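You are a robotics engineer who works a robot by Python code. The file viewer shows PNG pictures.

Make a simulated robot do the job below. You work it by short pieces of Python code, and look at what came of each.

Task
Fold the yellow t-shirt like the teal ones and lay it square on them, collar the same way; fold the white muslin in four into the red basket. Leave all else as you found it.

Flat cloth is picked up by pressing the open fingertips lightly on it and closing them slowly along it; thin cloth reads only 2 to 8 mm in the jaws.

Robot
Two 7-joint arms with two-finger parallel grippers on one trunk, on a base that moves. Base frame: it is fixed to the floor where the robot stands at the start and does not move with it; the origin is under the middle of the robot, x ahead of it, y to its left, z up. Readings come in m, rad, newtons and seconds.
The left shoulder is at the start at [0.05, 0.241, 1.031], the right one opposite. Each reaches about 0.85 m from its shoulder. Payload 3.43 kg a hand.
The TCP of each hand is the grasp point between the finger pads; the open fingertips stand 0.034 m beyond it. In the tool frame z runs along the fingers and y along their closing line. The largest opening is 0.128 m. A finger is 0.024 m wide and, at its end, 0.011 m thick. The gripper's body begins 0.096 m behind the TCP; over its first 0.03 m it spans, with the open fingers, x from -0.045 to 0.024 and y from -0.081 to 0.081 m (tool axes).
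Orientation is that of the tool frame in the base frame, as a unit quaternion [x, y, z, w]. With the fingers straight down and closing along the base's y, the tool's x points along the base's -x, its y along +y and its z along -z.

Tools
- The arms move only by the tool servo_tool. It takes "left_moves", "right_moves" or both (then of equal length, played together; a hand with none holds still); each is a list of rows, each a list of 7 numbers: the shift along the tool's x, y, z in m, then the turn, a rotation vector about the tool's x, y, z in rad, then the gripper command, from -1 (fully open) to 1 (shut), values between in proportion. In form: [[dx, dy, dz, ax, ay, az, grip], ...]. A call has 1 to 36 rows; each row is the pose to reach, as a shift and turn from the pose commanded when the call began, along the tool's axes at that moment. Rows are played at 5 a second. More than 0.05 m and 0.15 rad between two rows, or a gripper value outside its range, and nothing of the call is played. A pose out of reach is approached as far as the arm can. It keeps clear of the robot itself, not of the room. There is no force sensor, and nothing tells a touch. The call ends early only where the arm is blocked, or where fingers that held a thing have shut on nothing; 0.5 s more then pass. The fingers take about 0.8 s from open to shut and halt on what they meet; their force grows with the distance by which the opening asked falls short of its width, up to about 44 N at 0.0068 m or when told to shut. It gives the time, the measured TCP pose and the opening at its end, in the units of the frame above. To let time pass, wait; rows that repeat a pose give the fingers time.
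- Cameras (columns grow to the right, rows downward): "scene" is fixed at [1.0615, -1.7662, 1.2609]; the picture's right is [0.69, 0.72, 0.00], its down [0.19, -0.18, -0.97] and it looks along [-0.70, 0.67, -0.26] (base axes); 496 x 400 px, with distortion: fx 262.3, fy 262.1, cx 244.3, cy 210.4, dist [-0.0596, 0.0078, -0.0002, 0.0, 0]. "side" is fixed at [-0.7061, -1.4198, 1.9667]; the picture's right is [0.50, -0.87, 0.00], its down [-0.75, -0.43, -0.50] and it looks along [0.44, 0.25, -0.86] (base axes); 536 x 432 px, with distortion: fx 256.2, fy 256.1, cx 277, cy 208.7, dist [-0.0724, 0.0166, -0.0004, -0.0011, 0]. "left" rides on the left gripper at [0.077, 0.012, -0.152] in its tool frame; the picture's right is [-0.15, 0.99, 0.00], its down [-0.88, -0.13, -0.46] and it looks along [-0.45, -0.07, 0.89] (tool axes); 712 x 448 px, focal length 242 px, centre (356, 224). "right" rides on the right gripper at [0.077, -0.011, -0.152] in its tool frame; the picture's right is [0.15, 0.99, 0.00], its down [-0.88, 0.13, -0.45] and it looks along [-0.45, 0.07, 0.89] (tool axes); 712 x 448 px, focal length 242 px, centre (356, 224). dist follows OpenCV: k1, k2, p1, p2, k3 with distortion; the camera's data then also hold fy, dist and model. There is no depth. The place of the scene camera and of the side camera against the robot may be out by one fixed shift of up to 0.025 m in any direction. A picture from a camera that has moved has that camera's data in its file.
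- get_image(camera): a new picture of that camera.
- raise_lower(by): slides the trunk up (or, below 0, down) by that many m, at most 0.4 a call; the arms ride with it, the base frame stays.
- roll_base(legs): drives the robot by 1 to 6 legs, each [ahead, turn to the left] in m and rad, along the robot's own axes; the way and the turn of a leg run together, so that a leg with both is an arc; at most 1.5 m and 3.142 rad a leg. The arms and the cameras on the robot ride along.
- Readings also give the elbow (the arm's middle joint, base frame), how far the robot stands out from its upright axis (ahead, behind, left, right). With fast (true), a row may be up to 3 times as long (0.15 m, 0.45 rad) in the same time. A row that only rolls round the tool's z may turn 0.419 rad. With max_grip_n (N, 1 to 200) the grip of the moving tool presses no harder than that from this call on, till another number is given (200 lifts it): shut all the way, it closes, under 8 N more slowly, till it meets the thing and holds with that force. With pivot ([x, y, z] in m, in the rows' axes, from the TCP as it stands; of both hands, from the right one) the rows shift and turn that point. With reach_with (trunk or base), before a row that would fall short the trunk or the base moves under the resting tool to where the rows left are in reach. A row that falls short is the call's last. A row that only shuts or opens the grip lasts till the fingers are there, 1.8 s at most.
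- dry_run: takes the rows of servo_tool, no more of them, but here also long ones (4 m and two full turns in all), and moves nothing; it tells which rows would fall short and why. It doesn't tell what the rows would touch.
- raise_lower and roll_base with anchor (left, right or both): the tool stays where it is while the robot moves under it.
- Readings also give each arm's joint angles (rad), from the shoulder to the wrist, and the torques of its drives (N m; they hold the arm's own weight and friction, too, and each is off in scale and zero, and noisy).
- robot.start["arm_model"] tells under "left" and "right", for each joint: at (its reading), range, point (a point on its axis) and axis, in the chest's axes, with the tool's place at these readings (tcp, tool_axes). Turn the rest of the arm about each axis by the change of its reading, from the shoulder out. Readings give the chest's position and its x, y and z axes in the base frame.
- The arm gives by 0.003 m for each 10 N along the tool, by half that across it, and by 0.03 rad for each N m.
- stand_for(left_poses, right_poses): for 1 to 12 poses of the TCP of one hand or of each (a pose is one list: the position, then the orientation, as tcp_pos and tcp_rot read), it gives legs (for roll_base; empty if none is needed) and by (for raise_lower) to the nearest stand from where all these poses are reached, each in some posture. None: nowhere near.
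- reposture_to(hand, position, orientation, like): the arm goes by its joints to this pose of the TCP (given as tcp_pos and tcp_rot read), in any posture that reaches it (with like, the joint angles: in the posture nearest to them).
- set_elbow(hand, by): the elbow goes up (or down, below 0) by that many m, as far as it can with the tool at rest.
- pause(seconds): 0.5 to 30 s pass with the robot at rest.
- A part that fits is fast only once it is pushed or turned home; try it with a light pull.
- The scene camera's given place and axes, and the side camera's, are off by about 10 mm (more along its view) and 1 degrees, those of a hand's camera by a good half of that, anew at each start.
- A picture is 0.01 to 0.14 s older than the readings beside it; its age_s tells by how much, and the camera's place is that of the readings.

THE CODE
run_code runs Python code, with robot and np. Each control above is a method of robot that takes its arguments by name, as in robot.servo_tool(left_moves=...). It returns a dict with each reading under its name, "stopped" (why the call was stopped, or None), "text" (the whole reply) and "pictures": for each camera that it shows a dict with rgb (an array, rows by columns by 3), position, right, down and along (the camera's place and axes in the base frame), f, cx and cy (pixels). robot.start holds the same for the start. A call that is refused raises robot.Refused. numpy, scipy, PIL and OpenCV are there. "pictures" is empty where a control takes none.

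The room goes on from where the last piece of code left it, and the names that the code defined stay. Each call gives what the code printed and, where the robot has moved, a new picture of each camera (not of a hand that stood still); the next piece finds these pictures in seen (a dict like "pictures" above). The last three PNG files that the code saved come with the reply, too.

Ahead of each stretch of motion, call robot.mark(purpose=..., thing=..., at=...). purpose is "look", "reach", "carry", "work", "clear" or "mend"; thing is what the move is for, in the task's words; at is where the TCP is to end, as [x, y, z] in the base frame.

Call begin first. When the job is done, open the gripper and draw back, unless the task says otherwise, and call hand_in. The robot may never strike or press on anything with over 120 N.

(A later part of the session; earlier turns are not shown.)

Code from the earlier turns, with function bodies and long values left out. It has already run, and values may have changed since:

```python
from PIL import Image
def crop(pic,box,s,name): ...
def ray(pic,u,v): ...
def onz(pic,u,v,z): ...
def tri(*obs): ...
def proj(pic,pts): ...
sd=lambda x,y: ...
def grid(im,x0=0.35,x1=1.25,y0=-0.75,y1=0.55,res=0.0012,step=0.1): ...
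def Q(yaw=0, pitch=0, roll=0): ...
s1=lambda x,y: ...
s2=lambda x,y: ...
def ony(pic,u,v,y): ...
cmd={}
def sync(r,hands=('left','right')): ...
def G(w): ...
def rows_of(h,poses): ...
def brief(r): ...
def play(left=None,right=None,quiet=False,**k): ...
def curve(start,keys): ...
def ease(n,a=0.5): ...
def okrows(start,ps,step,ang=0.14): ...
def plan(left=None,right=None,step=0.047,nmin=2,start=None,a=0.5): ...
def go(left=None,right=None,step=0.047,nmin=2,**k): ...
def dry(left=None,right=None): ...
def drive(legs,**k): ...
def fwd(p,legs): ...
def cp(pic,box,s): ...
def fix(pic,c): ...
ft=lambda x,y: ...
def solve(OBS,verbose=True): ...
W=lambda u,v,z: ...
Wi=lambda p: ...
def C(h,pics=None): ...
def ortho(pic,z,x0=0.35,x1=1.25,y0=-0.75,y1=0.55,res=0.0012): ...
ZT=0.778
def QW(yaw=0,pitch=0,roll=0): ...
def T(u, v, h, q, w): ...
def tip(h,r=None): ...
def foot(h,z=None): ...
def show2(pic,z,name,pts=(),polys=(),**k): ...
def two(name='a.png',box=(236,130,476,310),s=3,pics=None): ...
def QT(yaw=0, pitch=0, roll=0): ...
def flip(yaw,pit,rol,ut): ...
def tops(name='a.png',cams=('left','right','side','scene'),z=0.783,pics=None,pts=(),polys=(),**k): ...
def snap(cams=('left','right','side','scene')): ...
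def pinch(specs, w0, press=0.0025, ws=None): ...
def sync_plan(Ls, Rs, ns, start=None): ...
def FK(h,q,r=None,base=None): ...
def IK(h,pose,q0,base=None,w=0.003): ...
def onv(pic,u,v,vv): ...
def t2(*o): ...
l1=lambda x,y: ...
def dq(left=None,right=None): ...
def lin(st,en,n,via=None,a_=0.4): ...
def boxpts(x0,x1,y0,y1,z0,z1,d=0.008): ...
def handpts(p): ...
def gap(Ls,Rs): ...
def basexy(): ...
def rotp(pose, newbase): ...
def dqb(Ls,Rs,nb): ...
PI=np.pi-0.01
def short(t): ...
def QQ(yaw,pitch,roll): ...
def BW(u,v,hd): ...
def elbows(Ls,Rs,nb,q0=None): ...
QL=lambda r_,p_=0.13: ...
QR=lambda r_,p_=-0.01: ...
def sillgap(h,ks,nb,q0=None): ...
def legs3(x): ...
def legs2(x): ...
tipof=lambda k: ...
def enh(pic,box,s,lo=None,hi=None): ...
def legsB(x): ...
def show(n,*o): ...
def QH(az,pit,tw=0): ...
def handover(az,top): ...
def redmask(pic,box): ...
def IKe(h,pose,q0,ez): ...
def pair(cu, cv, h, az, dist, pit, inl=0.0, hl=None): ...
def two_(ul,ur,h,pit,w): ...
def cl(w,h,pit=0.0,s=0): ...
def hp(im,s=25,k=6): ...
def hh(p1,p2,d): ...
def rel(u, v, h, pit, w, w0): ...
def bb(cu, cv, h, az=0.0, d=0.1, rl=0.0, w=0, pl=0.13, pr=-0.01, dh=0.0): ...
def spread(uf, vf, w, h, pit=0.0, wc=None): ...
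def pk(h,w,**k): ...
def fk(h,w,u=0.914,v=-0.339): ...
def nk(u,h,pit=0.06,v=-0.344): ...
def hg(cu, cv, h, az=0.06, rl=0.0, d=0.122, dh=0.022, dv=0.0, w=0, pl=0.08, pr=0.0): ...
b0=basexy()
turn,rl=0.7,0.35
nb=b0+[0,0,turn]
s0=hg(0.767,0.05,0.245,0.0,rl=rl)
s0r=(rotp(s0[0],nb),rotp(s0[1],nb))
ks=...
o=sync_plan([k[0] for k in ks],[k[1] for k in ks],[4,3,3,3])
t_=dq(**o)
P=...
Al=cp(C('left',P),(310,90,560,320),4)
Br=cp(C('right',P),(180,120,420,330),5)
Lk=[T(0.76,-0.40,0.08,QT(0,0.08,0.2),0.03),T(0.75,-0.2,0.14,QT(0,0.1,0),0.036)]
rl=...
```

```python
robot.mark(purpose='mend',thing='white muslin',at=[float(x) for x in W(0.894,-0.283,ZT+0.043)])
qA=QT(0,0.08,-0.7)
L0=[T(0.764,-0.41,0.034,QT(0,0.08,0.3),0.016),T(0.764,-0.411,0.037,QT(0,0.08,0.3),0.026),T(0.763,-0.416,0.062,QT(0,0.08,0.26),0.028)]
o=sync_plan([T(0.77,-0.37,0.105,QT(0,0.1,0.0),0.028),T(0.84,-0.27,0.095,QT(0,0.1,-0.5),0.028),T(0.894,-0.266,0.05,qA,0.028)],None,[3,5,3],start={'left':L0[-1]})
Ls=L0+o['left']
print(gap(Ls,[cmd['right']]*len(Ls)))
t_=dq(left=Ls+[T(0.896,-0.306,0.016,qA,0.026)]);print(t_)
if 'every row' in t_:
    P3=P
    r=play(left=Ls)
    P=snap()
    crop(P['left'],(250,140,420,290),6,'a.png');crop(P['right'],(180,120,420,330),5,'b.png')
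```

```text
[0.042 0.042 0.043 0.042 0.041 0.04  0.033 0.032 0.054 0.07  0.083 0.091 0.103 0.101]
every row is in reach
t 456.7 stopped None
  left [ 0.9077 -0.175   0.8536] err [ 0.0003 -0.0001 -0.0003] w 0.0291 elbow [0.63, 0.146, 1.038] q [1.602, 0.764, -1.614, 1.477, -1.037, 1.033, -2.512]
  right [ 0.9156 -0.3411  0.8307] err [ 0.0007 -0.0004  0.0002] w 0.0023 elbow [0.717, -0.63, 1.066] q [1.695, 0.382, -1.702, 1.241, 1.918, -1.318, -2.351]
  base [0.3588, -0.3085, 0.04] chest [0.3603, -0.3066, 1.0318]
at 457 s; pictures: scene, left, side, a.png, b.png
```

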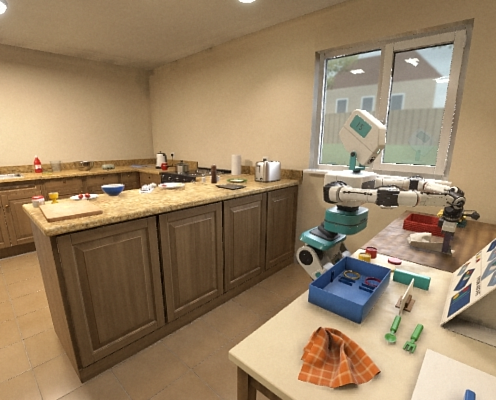

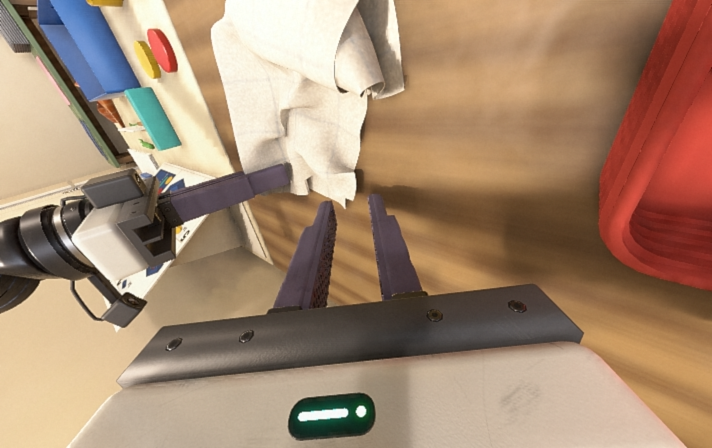

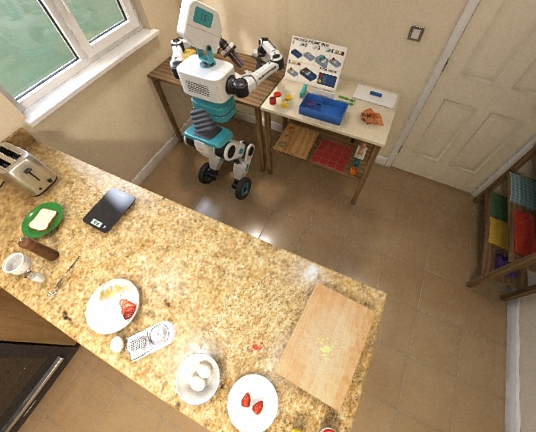

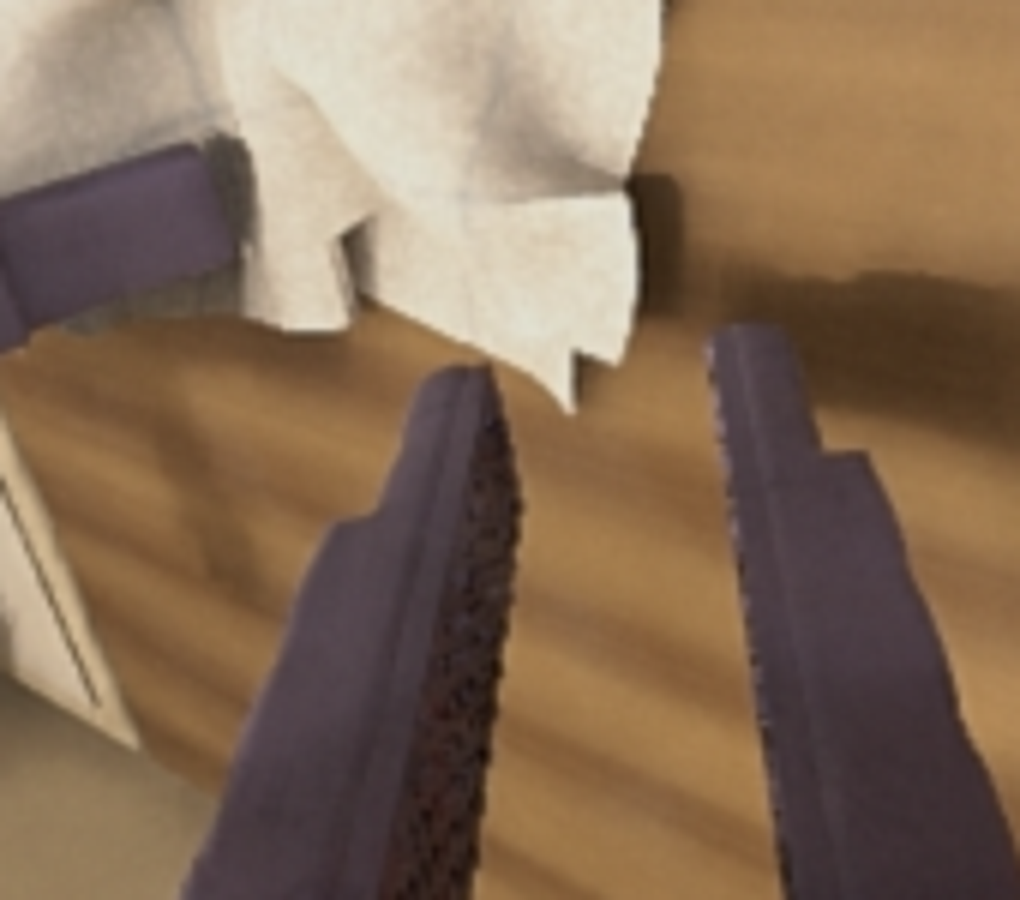

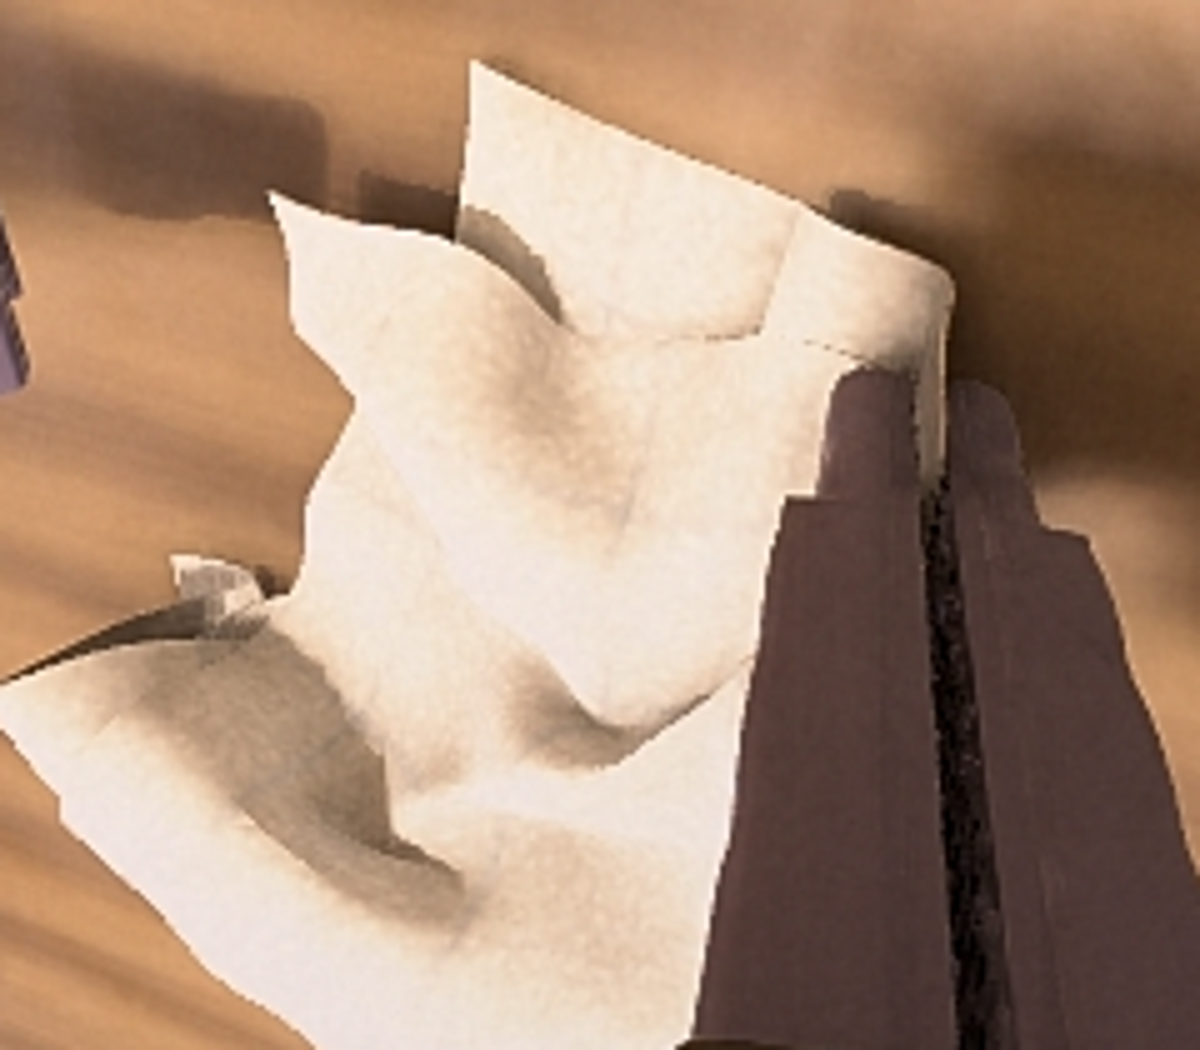

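```python
Al=cp(C('left',P),(250,140,420,290),6);Br=cp(C('right',P),(180,120,420,330),5)
for nm,a,b in [('upper',(622,365),(270,190)),('side',(628,192),(292,328)),('flat',(573,412),(473,60))]:
    print(nm,t2(Al(*a),Br(*b)))
Ls=[T(0.896,-0.279,0.032,qA,0.028),T(0.897,-0.294,0.022,qA,0.027),T(0.897,-0.309,0.0195,qA,0.026),T(0.897,-0.309,0.0195,qA,0.026),T(0.897,-0.307,0.0175,qA,0.014),T(0.897,-0.306,0.0165,qA,0)]
print(gap(Ls,[cmd['right']]*len(Ls)))
t_=dq(left=Ls);print(t_)
if 'every row' in t_:
    r=play(left=Ls);print(tip('left'))
    P=snap()
    crop(P['left'],(280,150,420,270),8,'a.png');crop(P['right'],(200,120,400,280),6,'b.png')
```

```text
upper (array([ 0.9034, -0.291 ,  0.0204]), array([0.0001, 0.0001]))
side (array([ 0.8764, -0.2884,  0.0144]), array([0.0015, 0.0015]))
flat (array([ 0.9266, -0.3193,  0.0064]), array([0.0004, 0.0004]))
[0.083 0.066 0.051 0.051 0.057 0.062]
every row is in reach
t 458.2 stopped None
  left [ 0.9138 -0.2149  0.8201] err [ 0.0003 -0.0004 -0.0003] w 0.0015 elbow [0.649, 0.122, 1.024] q [1.545, 0.665, -1.634, 1.447, -1.094, 0.948, -2.468]
  right [ 0.9156 -0.341   0.8305] err [ 0.0007 -0.0003  0.    ] w 0.0023 elbow [0.717, -0.63, 1.066] q [1.695, 0.382, -1.702, 1.241, 1.918, -1.318, -2.351]
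  base [0.3588, -0.3085, 0.04] chest [0.3604, -0.3066, 1.0318]
[ 0.8973 -0.3064  0.0162]
at 458 s; pictures: scene, left, side, a.png, b.png
```

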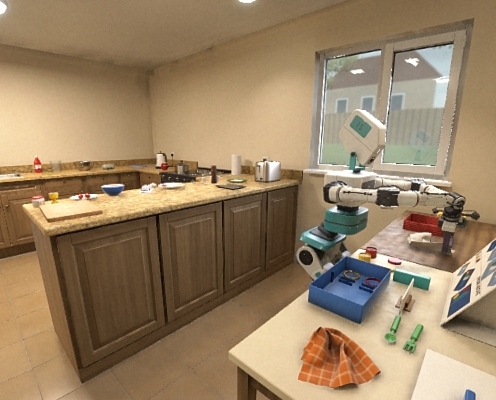

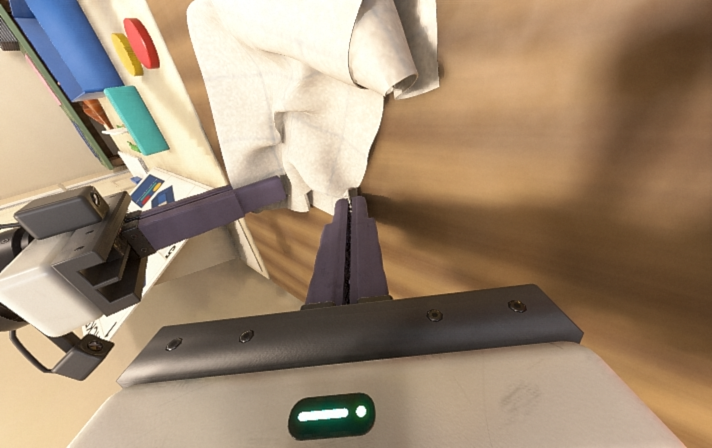

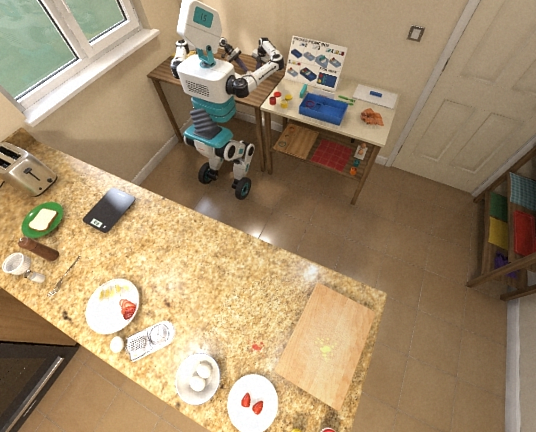

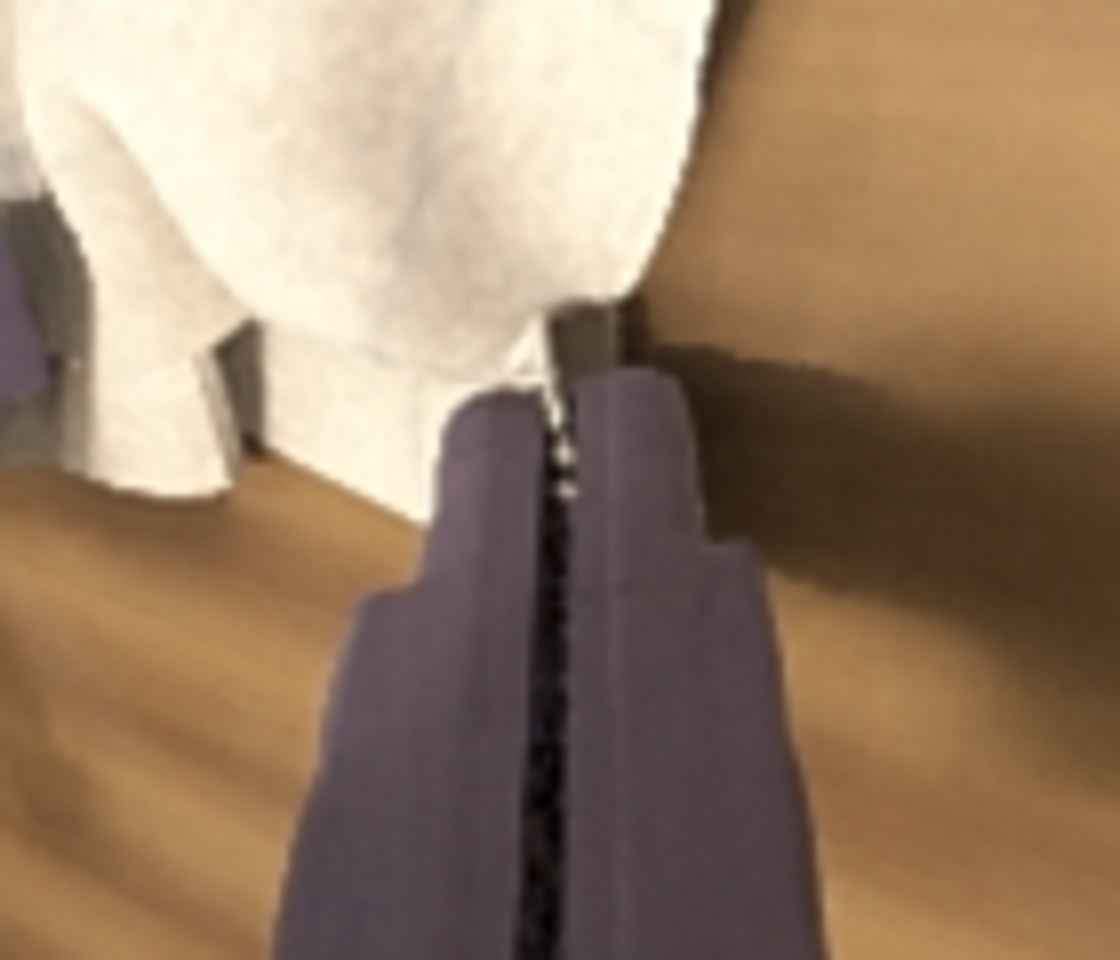

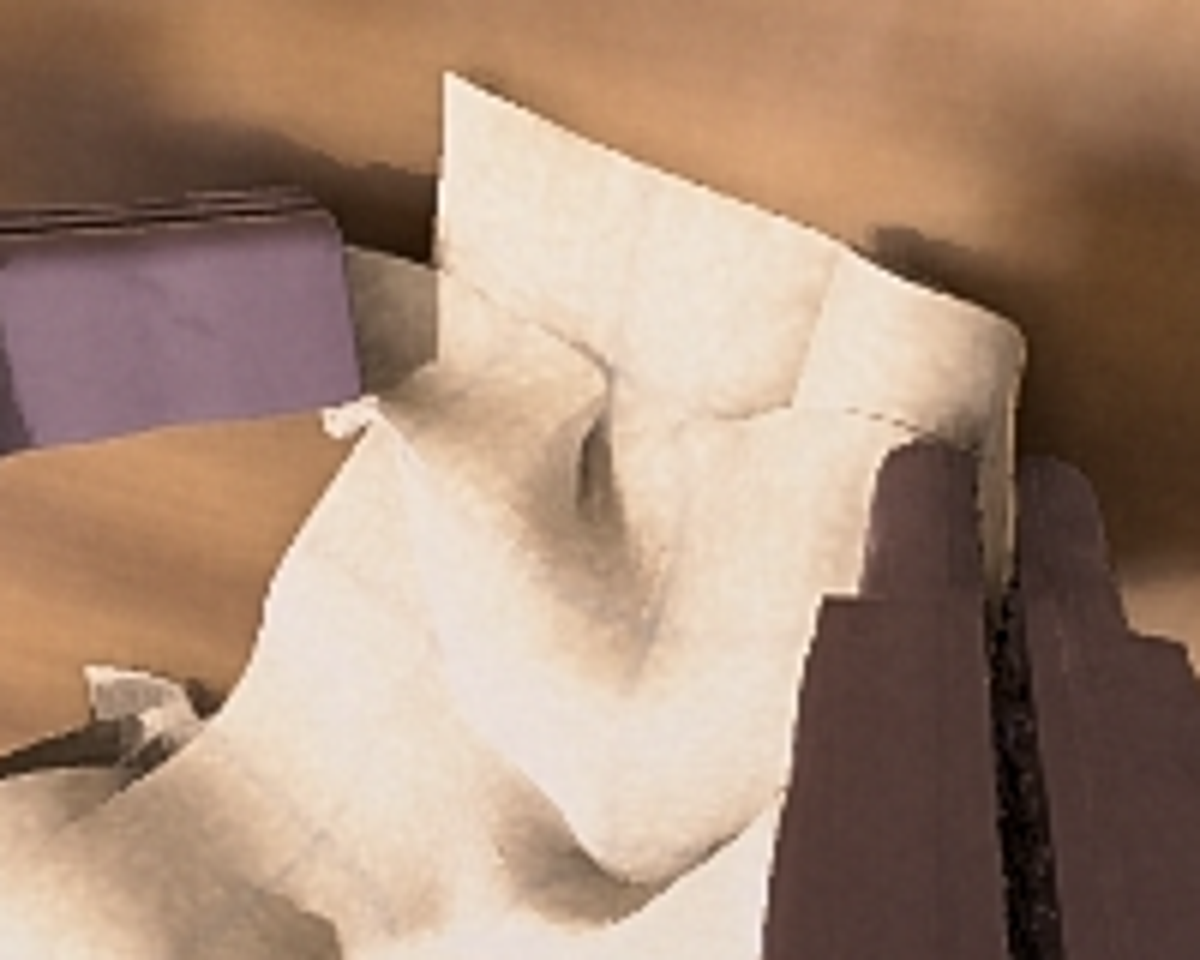

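```python
robot.mark(purpose='mend',thing='white muslin',at=[float(x) for x in W(0.909,-0.343,ZT+0.036)])
qR=QT(PI,0.0,0)
p0=tipof(cmd['right']);print(p0)
R0=[T(0.886,-0.401,0.02,QT(PI,0,0.3),0.016),T(0.886,-0.403,0.024,QT(PI,0,0.3),0.026),T(0.886,-0.409,0.045,QT(PI,0,0.3),0.03),T(0.888,-0.412,0.072,QT(PI,0,0.26),0.033)]
Lend=T(0.845,-0.283,0.055,QT(0,0.18,-0.82),0)
L0=sync_plan([T(0.89,-0.3,0.032,QT(0,0.1,-0.72),0),Lend],None,[2,3])['left']
o=sync_plan(None,[T(0.903,-0.37,0.075,QT(PI,0,0.1),0.035),T(0.909,-0.345,0.04,qR,0.035)],[2,3],start={'right':R0[-1]})
Rs=R0+o['right'];Ls=[cmd['left']]*2+L0;Ls+= [Ls[-1]]*(len(Rs)-len(Ls));Ls=[tuple(x) for x in Ls]
g_=gap(Ls,Rs);print(g_,gap([Lend],[T(0.909,-0.343,0.001,qR,0.035)]))
t_=dq(Ls,Rs);print(t_)
if 'every row' in t_ and g_.min()>0.02:
    r=play(Ls,Rs)
    P=snap()
    tops('a.png',cams=('left','right'),pics=P,z=ZT+0.004,x0=0.82,x1=0.96,y0=-0.47,y1=-0.26,res=0.00028,polys=[foot('right')[:4],foot('right')[4:]])
    crop(P['right'],(270,130,490,300),5,'b.png')
```

```text
[ 0.886 -0.4    0.02 ]
[0.056 0.053 0.063 0.075 0.053 0.04  0.046 0.033 0.025] [0.03]
every row is in reach
t 460.5 stopped None
  left [ 0.8563 -0.1934  0.8557] err [-0.     -0.0002 -0.0001] w 0.0015 elbow [0.588, 0.184, 1.033] q [1.59, 0.946, -1.648, 1.836, -1.145, 0.763, -2.337]
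  right [ 0.9332 -0.2749  0.8518] err [ 0.0004 -0.0008 -0.0002] w 0.0355 elbow [0.721, -0.488, 1.083] q [1.756, -0.082, -1.765, 0.747, 1.848, -1.567, -2.356]
  base [0.3588, -0.3085, 0.04] chest [0.3604, -0.3066, 1.0305]
at 460 s; pictures: scene, right, left, side, a.png, b.png
```

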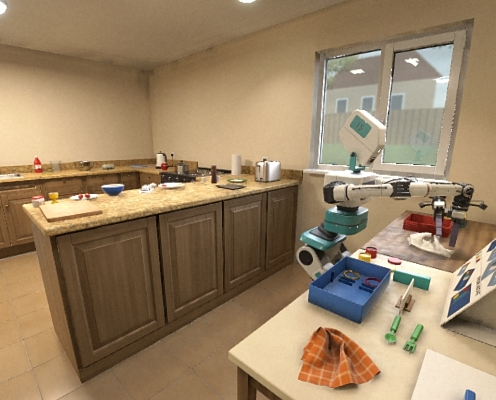

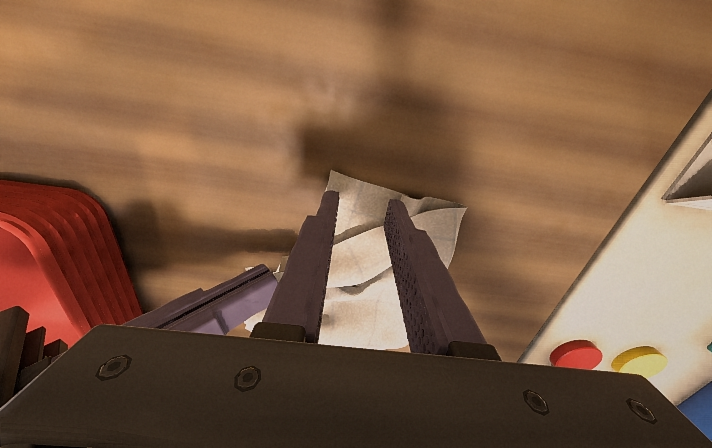

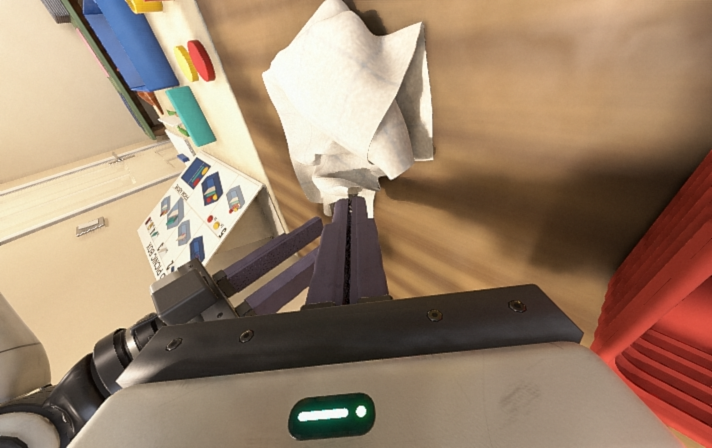

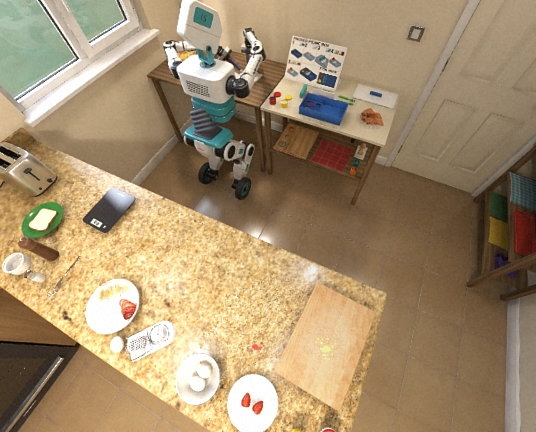

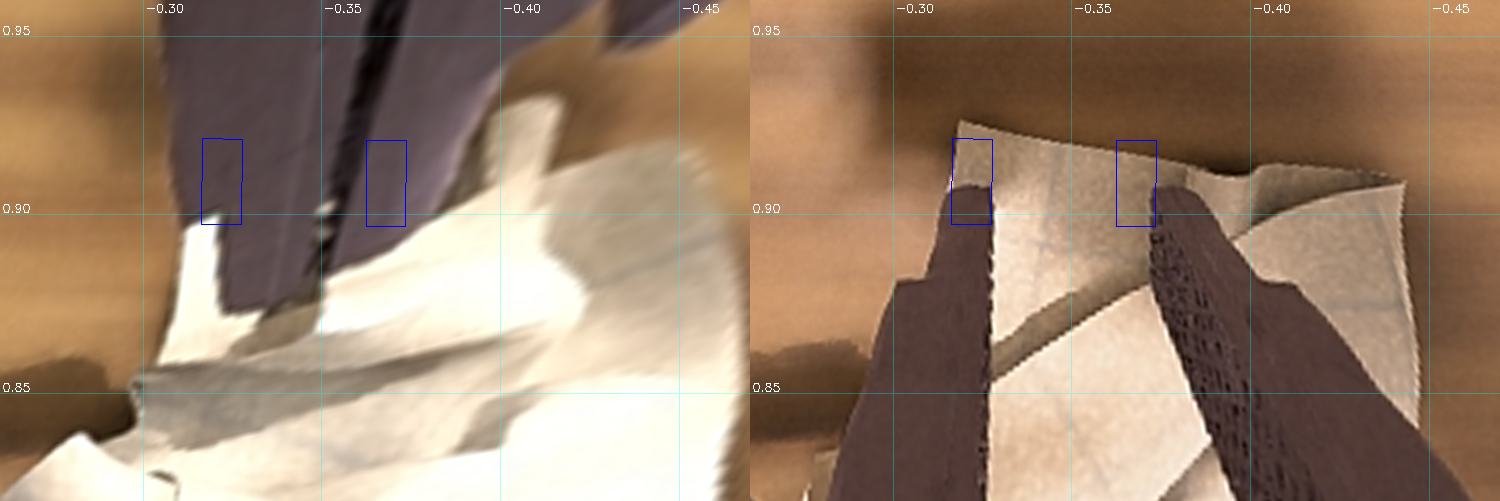

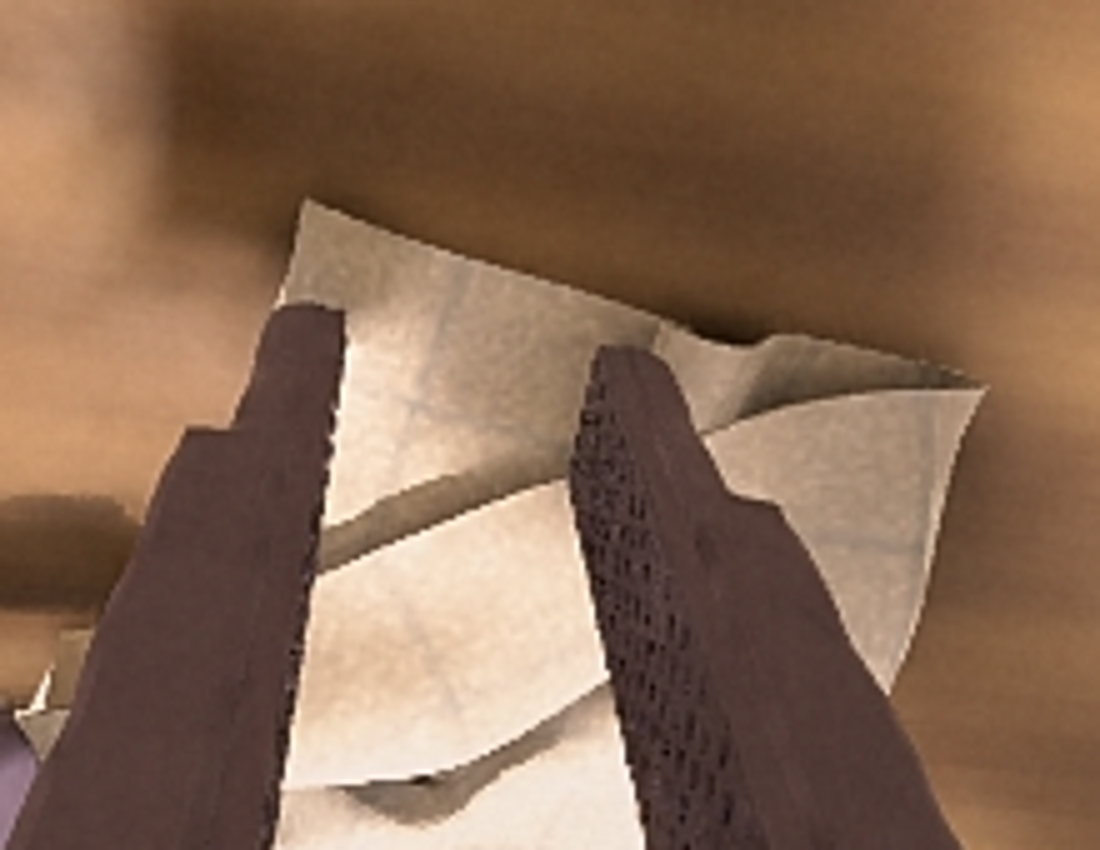

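```python
qR=QT(PI-0.08,0.0,0);c=(0.9095,-0.3435)
Rs=[T(*c,0.022,qR,0.036),T(*c,0.007,qR,0.036),T(*c,0.0003,qR,0.036),T(*c,0.0003,qR,0.036)]+[T(*c,0.0003,qR,w) for w in (0.028,0.02,0.012,0)]
print(gap([cmd['left']]*len(Rs),Rs))
t_=dq(right=Rs);print(t_)
if 'every row' in t_:
    r=play(right=Rs);print(tip('right'))
    P=snap()
    crop(P['right'],(300,150,440,260),8,'b.png')
```

```text
[0.026 0.027 0.029 0.029 0.029 0.029 0.029 0.029]
every row is in reach
t 467.8 stopped None
  left [ 0.856  -0.1934  0.8559] err [-0.0003 -0.0002  0.0001] w 0.0015 elbow [0.588, 0.184, 1.033] q [1.588, 0.946, -1.648, 1.836, -1.145, 0.763, -2.337]
  right [ 0.9338 -0.2726  0.8152] err [ 0.0006 -0.0001  0.0029] w 0.0023 elbow [0.723, -0.487, 1.069] q [1.712, -0.086, -1.827, 0.764, 1.859, -1.487, -2.267]
  base [0.3588, -0.3085, 0.04] chest [0.36, -0.3066, 1.0309]
[ 0.9103 -0.3436  0.0032]
at 468 s; pictures: scene, right, side, b.png
```

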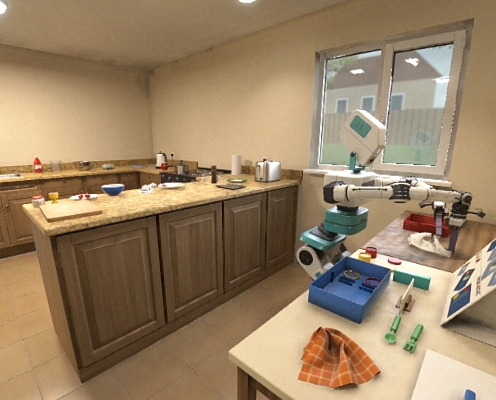

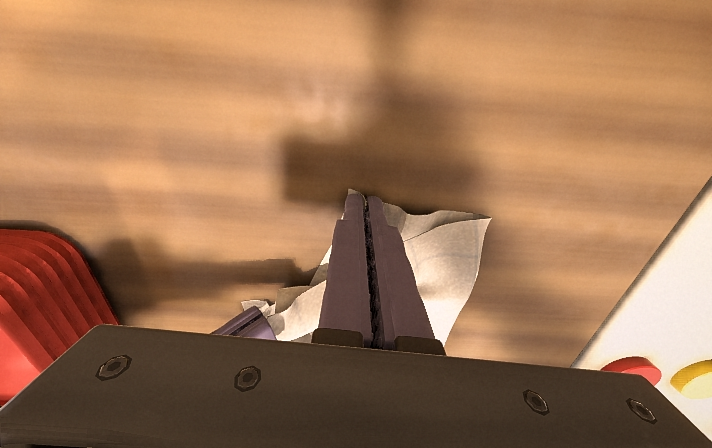

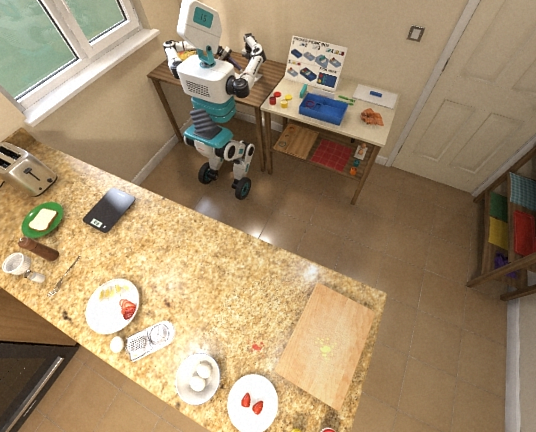

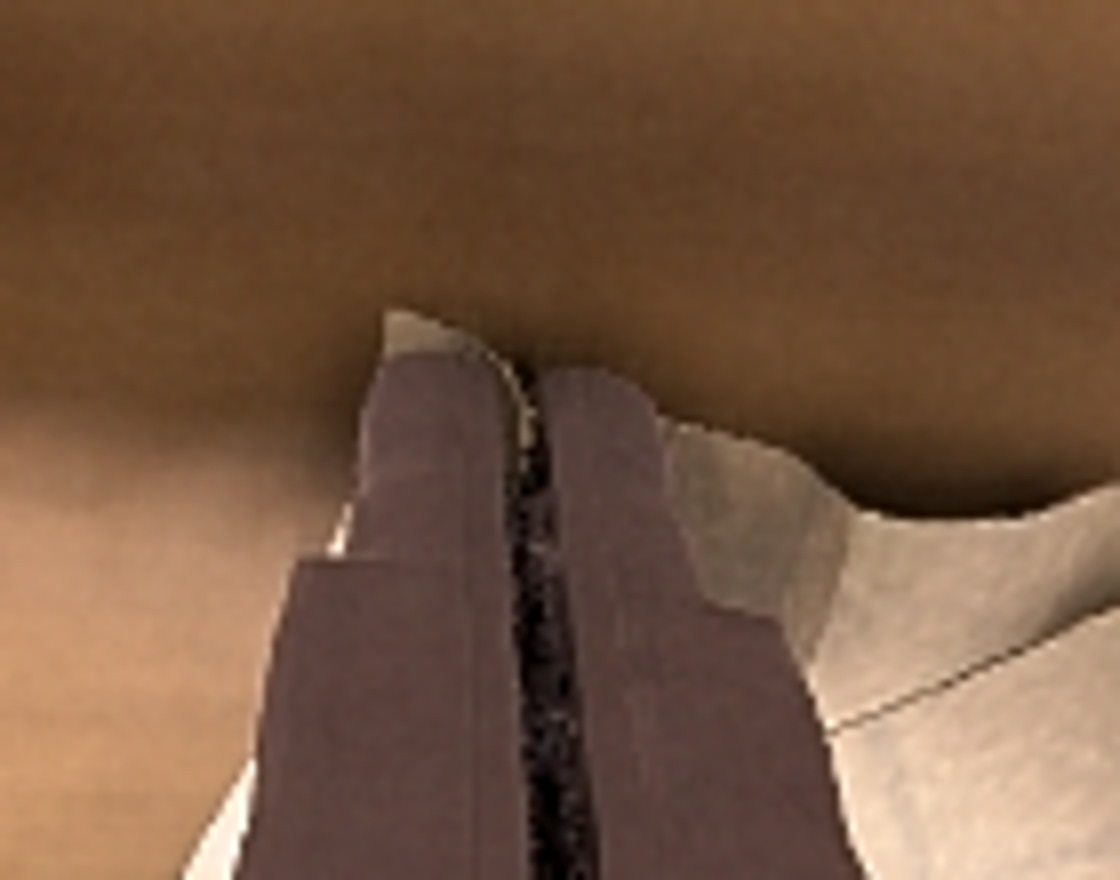

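```python
robot.mark(purpose='work',thing='white muslin',at=[float(x) for x in W(0.92,-0.2,ZT+0.4)])
def H(u,h,pit,vl=-0.205,vr=-0.478,rl=-0.4,rr=0.25,yl=-0.3,yr=0.15,du=0.0,dh=0.0):
    return T(u,vl,h,QT(yl,pit,rl),0),T(u+du,vr,h+dh,QT(PI+yr,pit,rr),0)
ks=[(T(0.845,-0.27,0.085,QT(-0.03,0.2,-0.78),0),T(0.915,-0.352,0.05,QT(PI-0.05,0.03,0.02),0)),
    (T(0.86,-0.235,0.19,QT(-0.15,0.25,-0.62),0),T(0.92,-0.42,0.18,QT(PI+0.03,0.2,0.12),0)),
    H(0.9,0.3,0.4,vl=-0.21,vr=-0.472,rl=-0.48,du=0.015),H(0.93,0.375,0.55)]
o=sync_plan([k[0] for k in ks],[k[1] for k in ks],[2,4,5,4])
print(gap(o['left'],o['right']).min(),[round(float(np.linalg.norm(tipof(l)-tipof(r_))),3) for l,r_ in zip(o['left'],o['right'])])
t_=dq(**o);print(t_)
if 'every row' in t_:
    r=play(**o)
    P=snap()
    crop(P['scene'],(416,140,496,265),8,'a.png');crop(P['side'],(205,0,295,90),11,'b.png');Image.fromarray(np.vstack([P['left']['rgb'],P['right']['rgb']])).save('c.png')
```

```text
0.035 [0.107, 0.113, 0.127, 0.149, 0.174, 0.195, 0.212, 0.228, 0.244, 0.256, 0.262, 0.266, 0.27, 0.272, 0.273]
every row is in reach
t 471.4 stopped None
  left [ 0.9242 -0.124   1.18  ] err [-0.0002 -0.001   0.0003] w 0.0015 elbow [0.601, 0.103, 1.199] q [2.248, 0.6, -1.527, 1.258, -1.288, 1.48, -2.534]
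  right [ 0.9476 -0.4136  1.181 ] err [ 0.0008 -0.     -0.0001] w 0.0023 elbow [0.645, -0.65, 1.218] q [2.276, 0.44, -1.583, 1.112, 1.847, -1.532, -2.499]
  base [0.3588, -0.3085, 0.04] chest [0.3605, -0.3066, 1.0308]
at 472 s; pictures: scene, right, left, side, a.png, b.png, c.png
```

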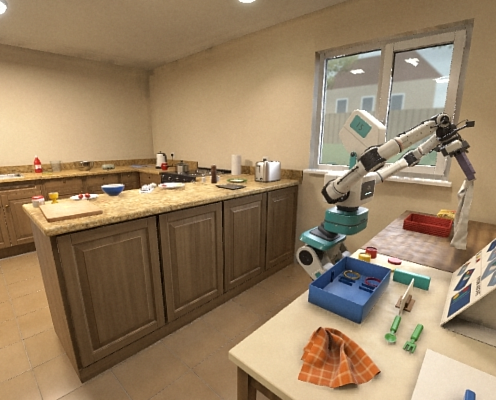

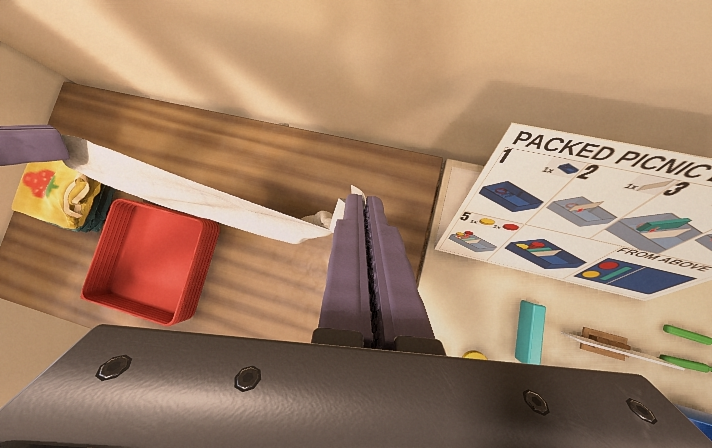

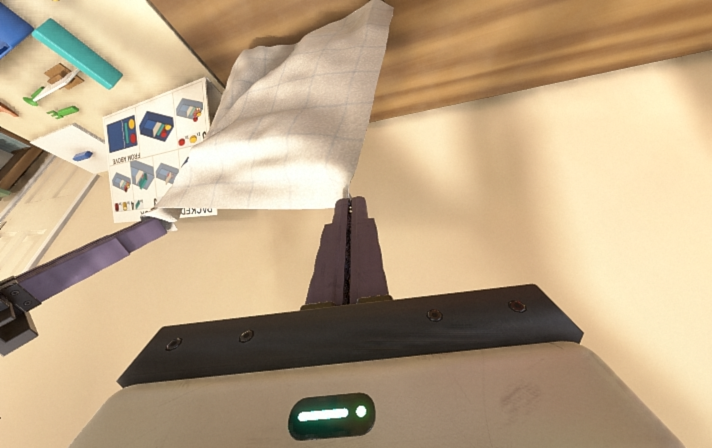

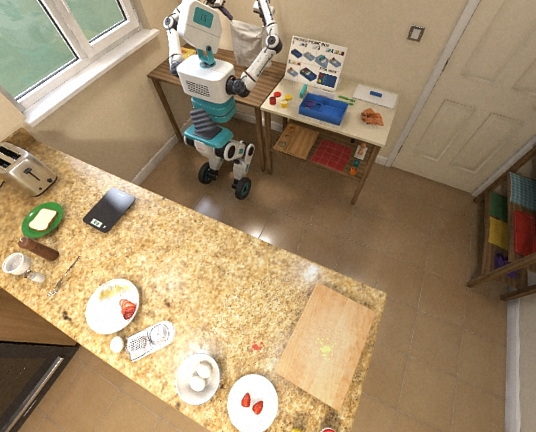

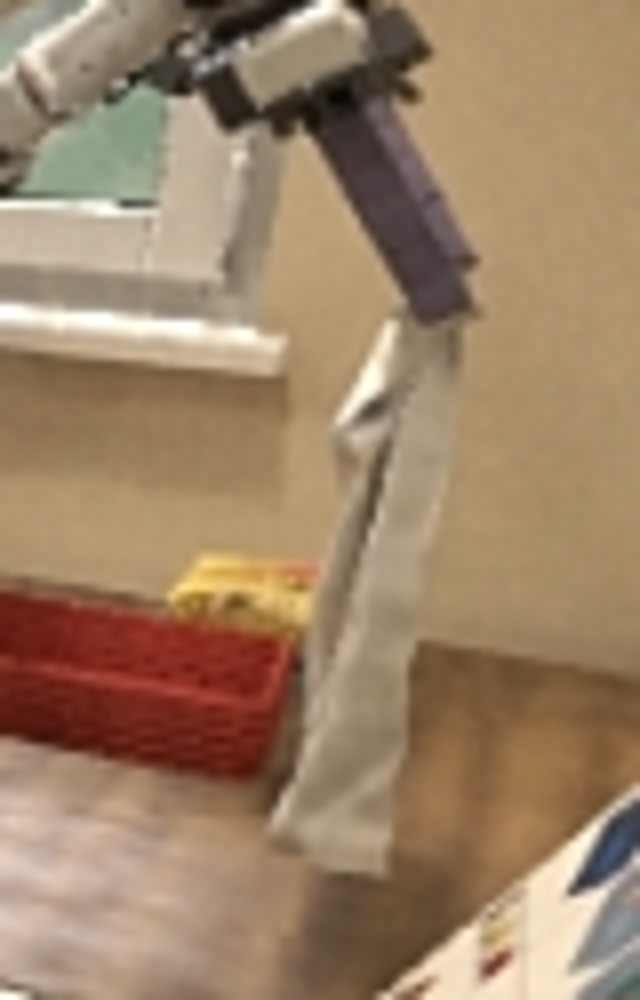

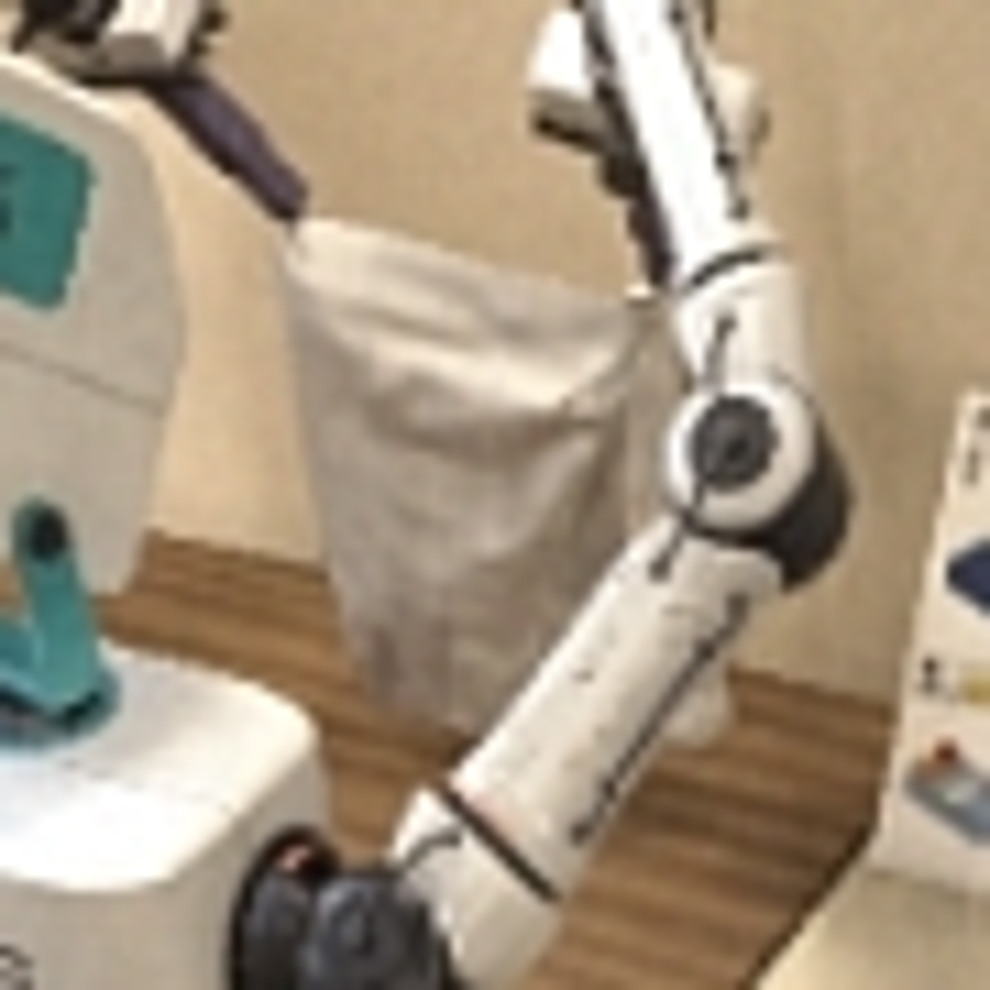

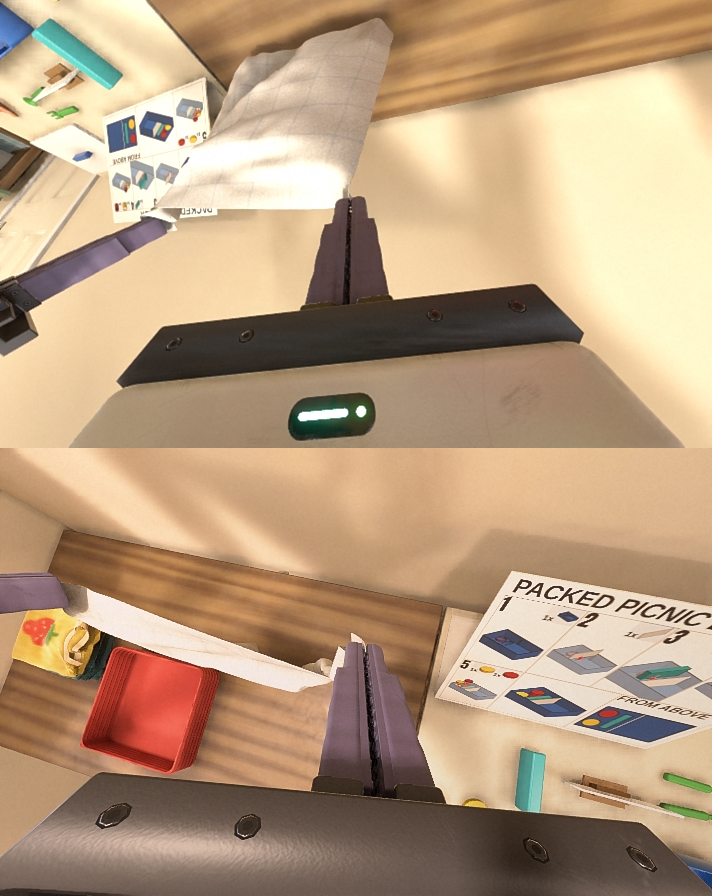

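```python
robot.pause(seconds=1.0)
P=snap()
crop(P['left'],(130,0,410,250),5,'a.png');crop(P['right'],(240,160,420,270),8,'b.png');crop(P['scene'],(440,165,490,260),11,'c.png')
```

```text
at 475 s; pictures: scene, side, a.png, b.png, c.png
```

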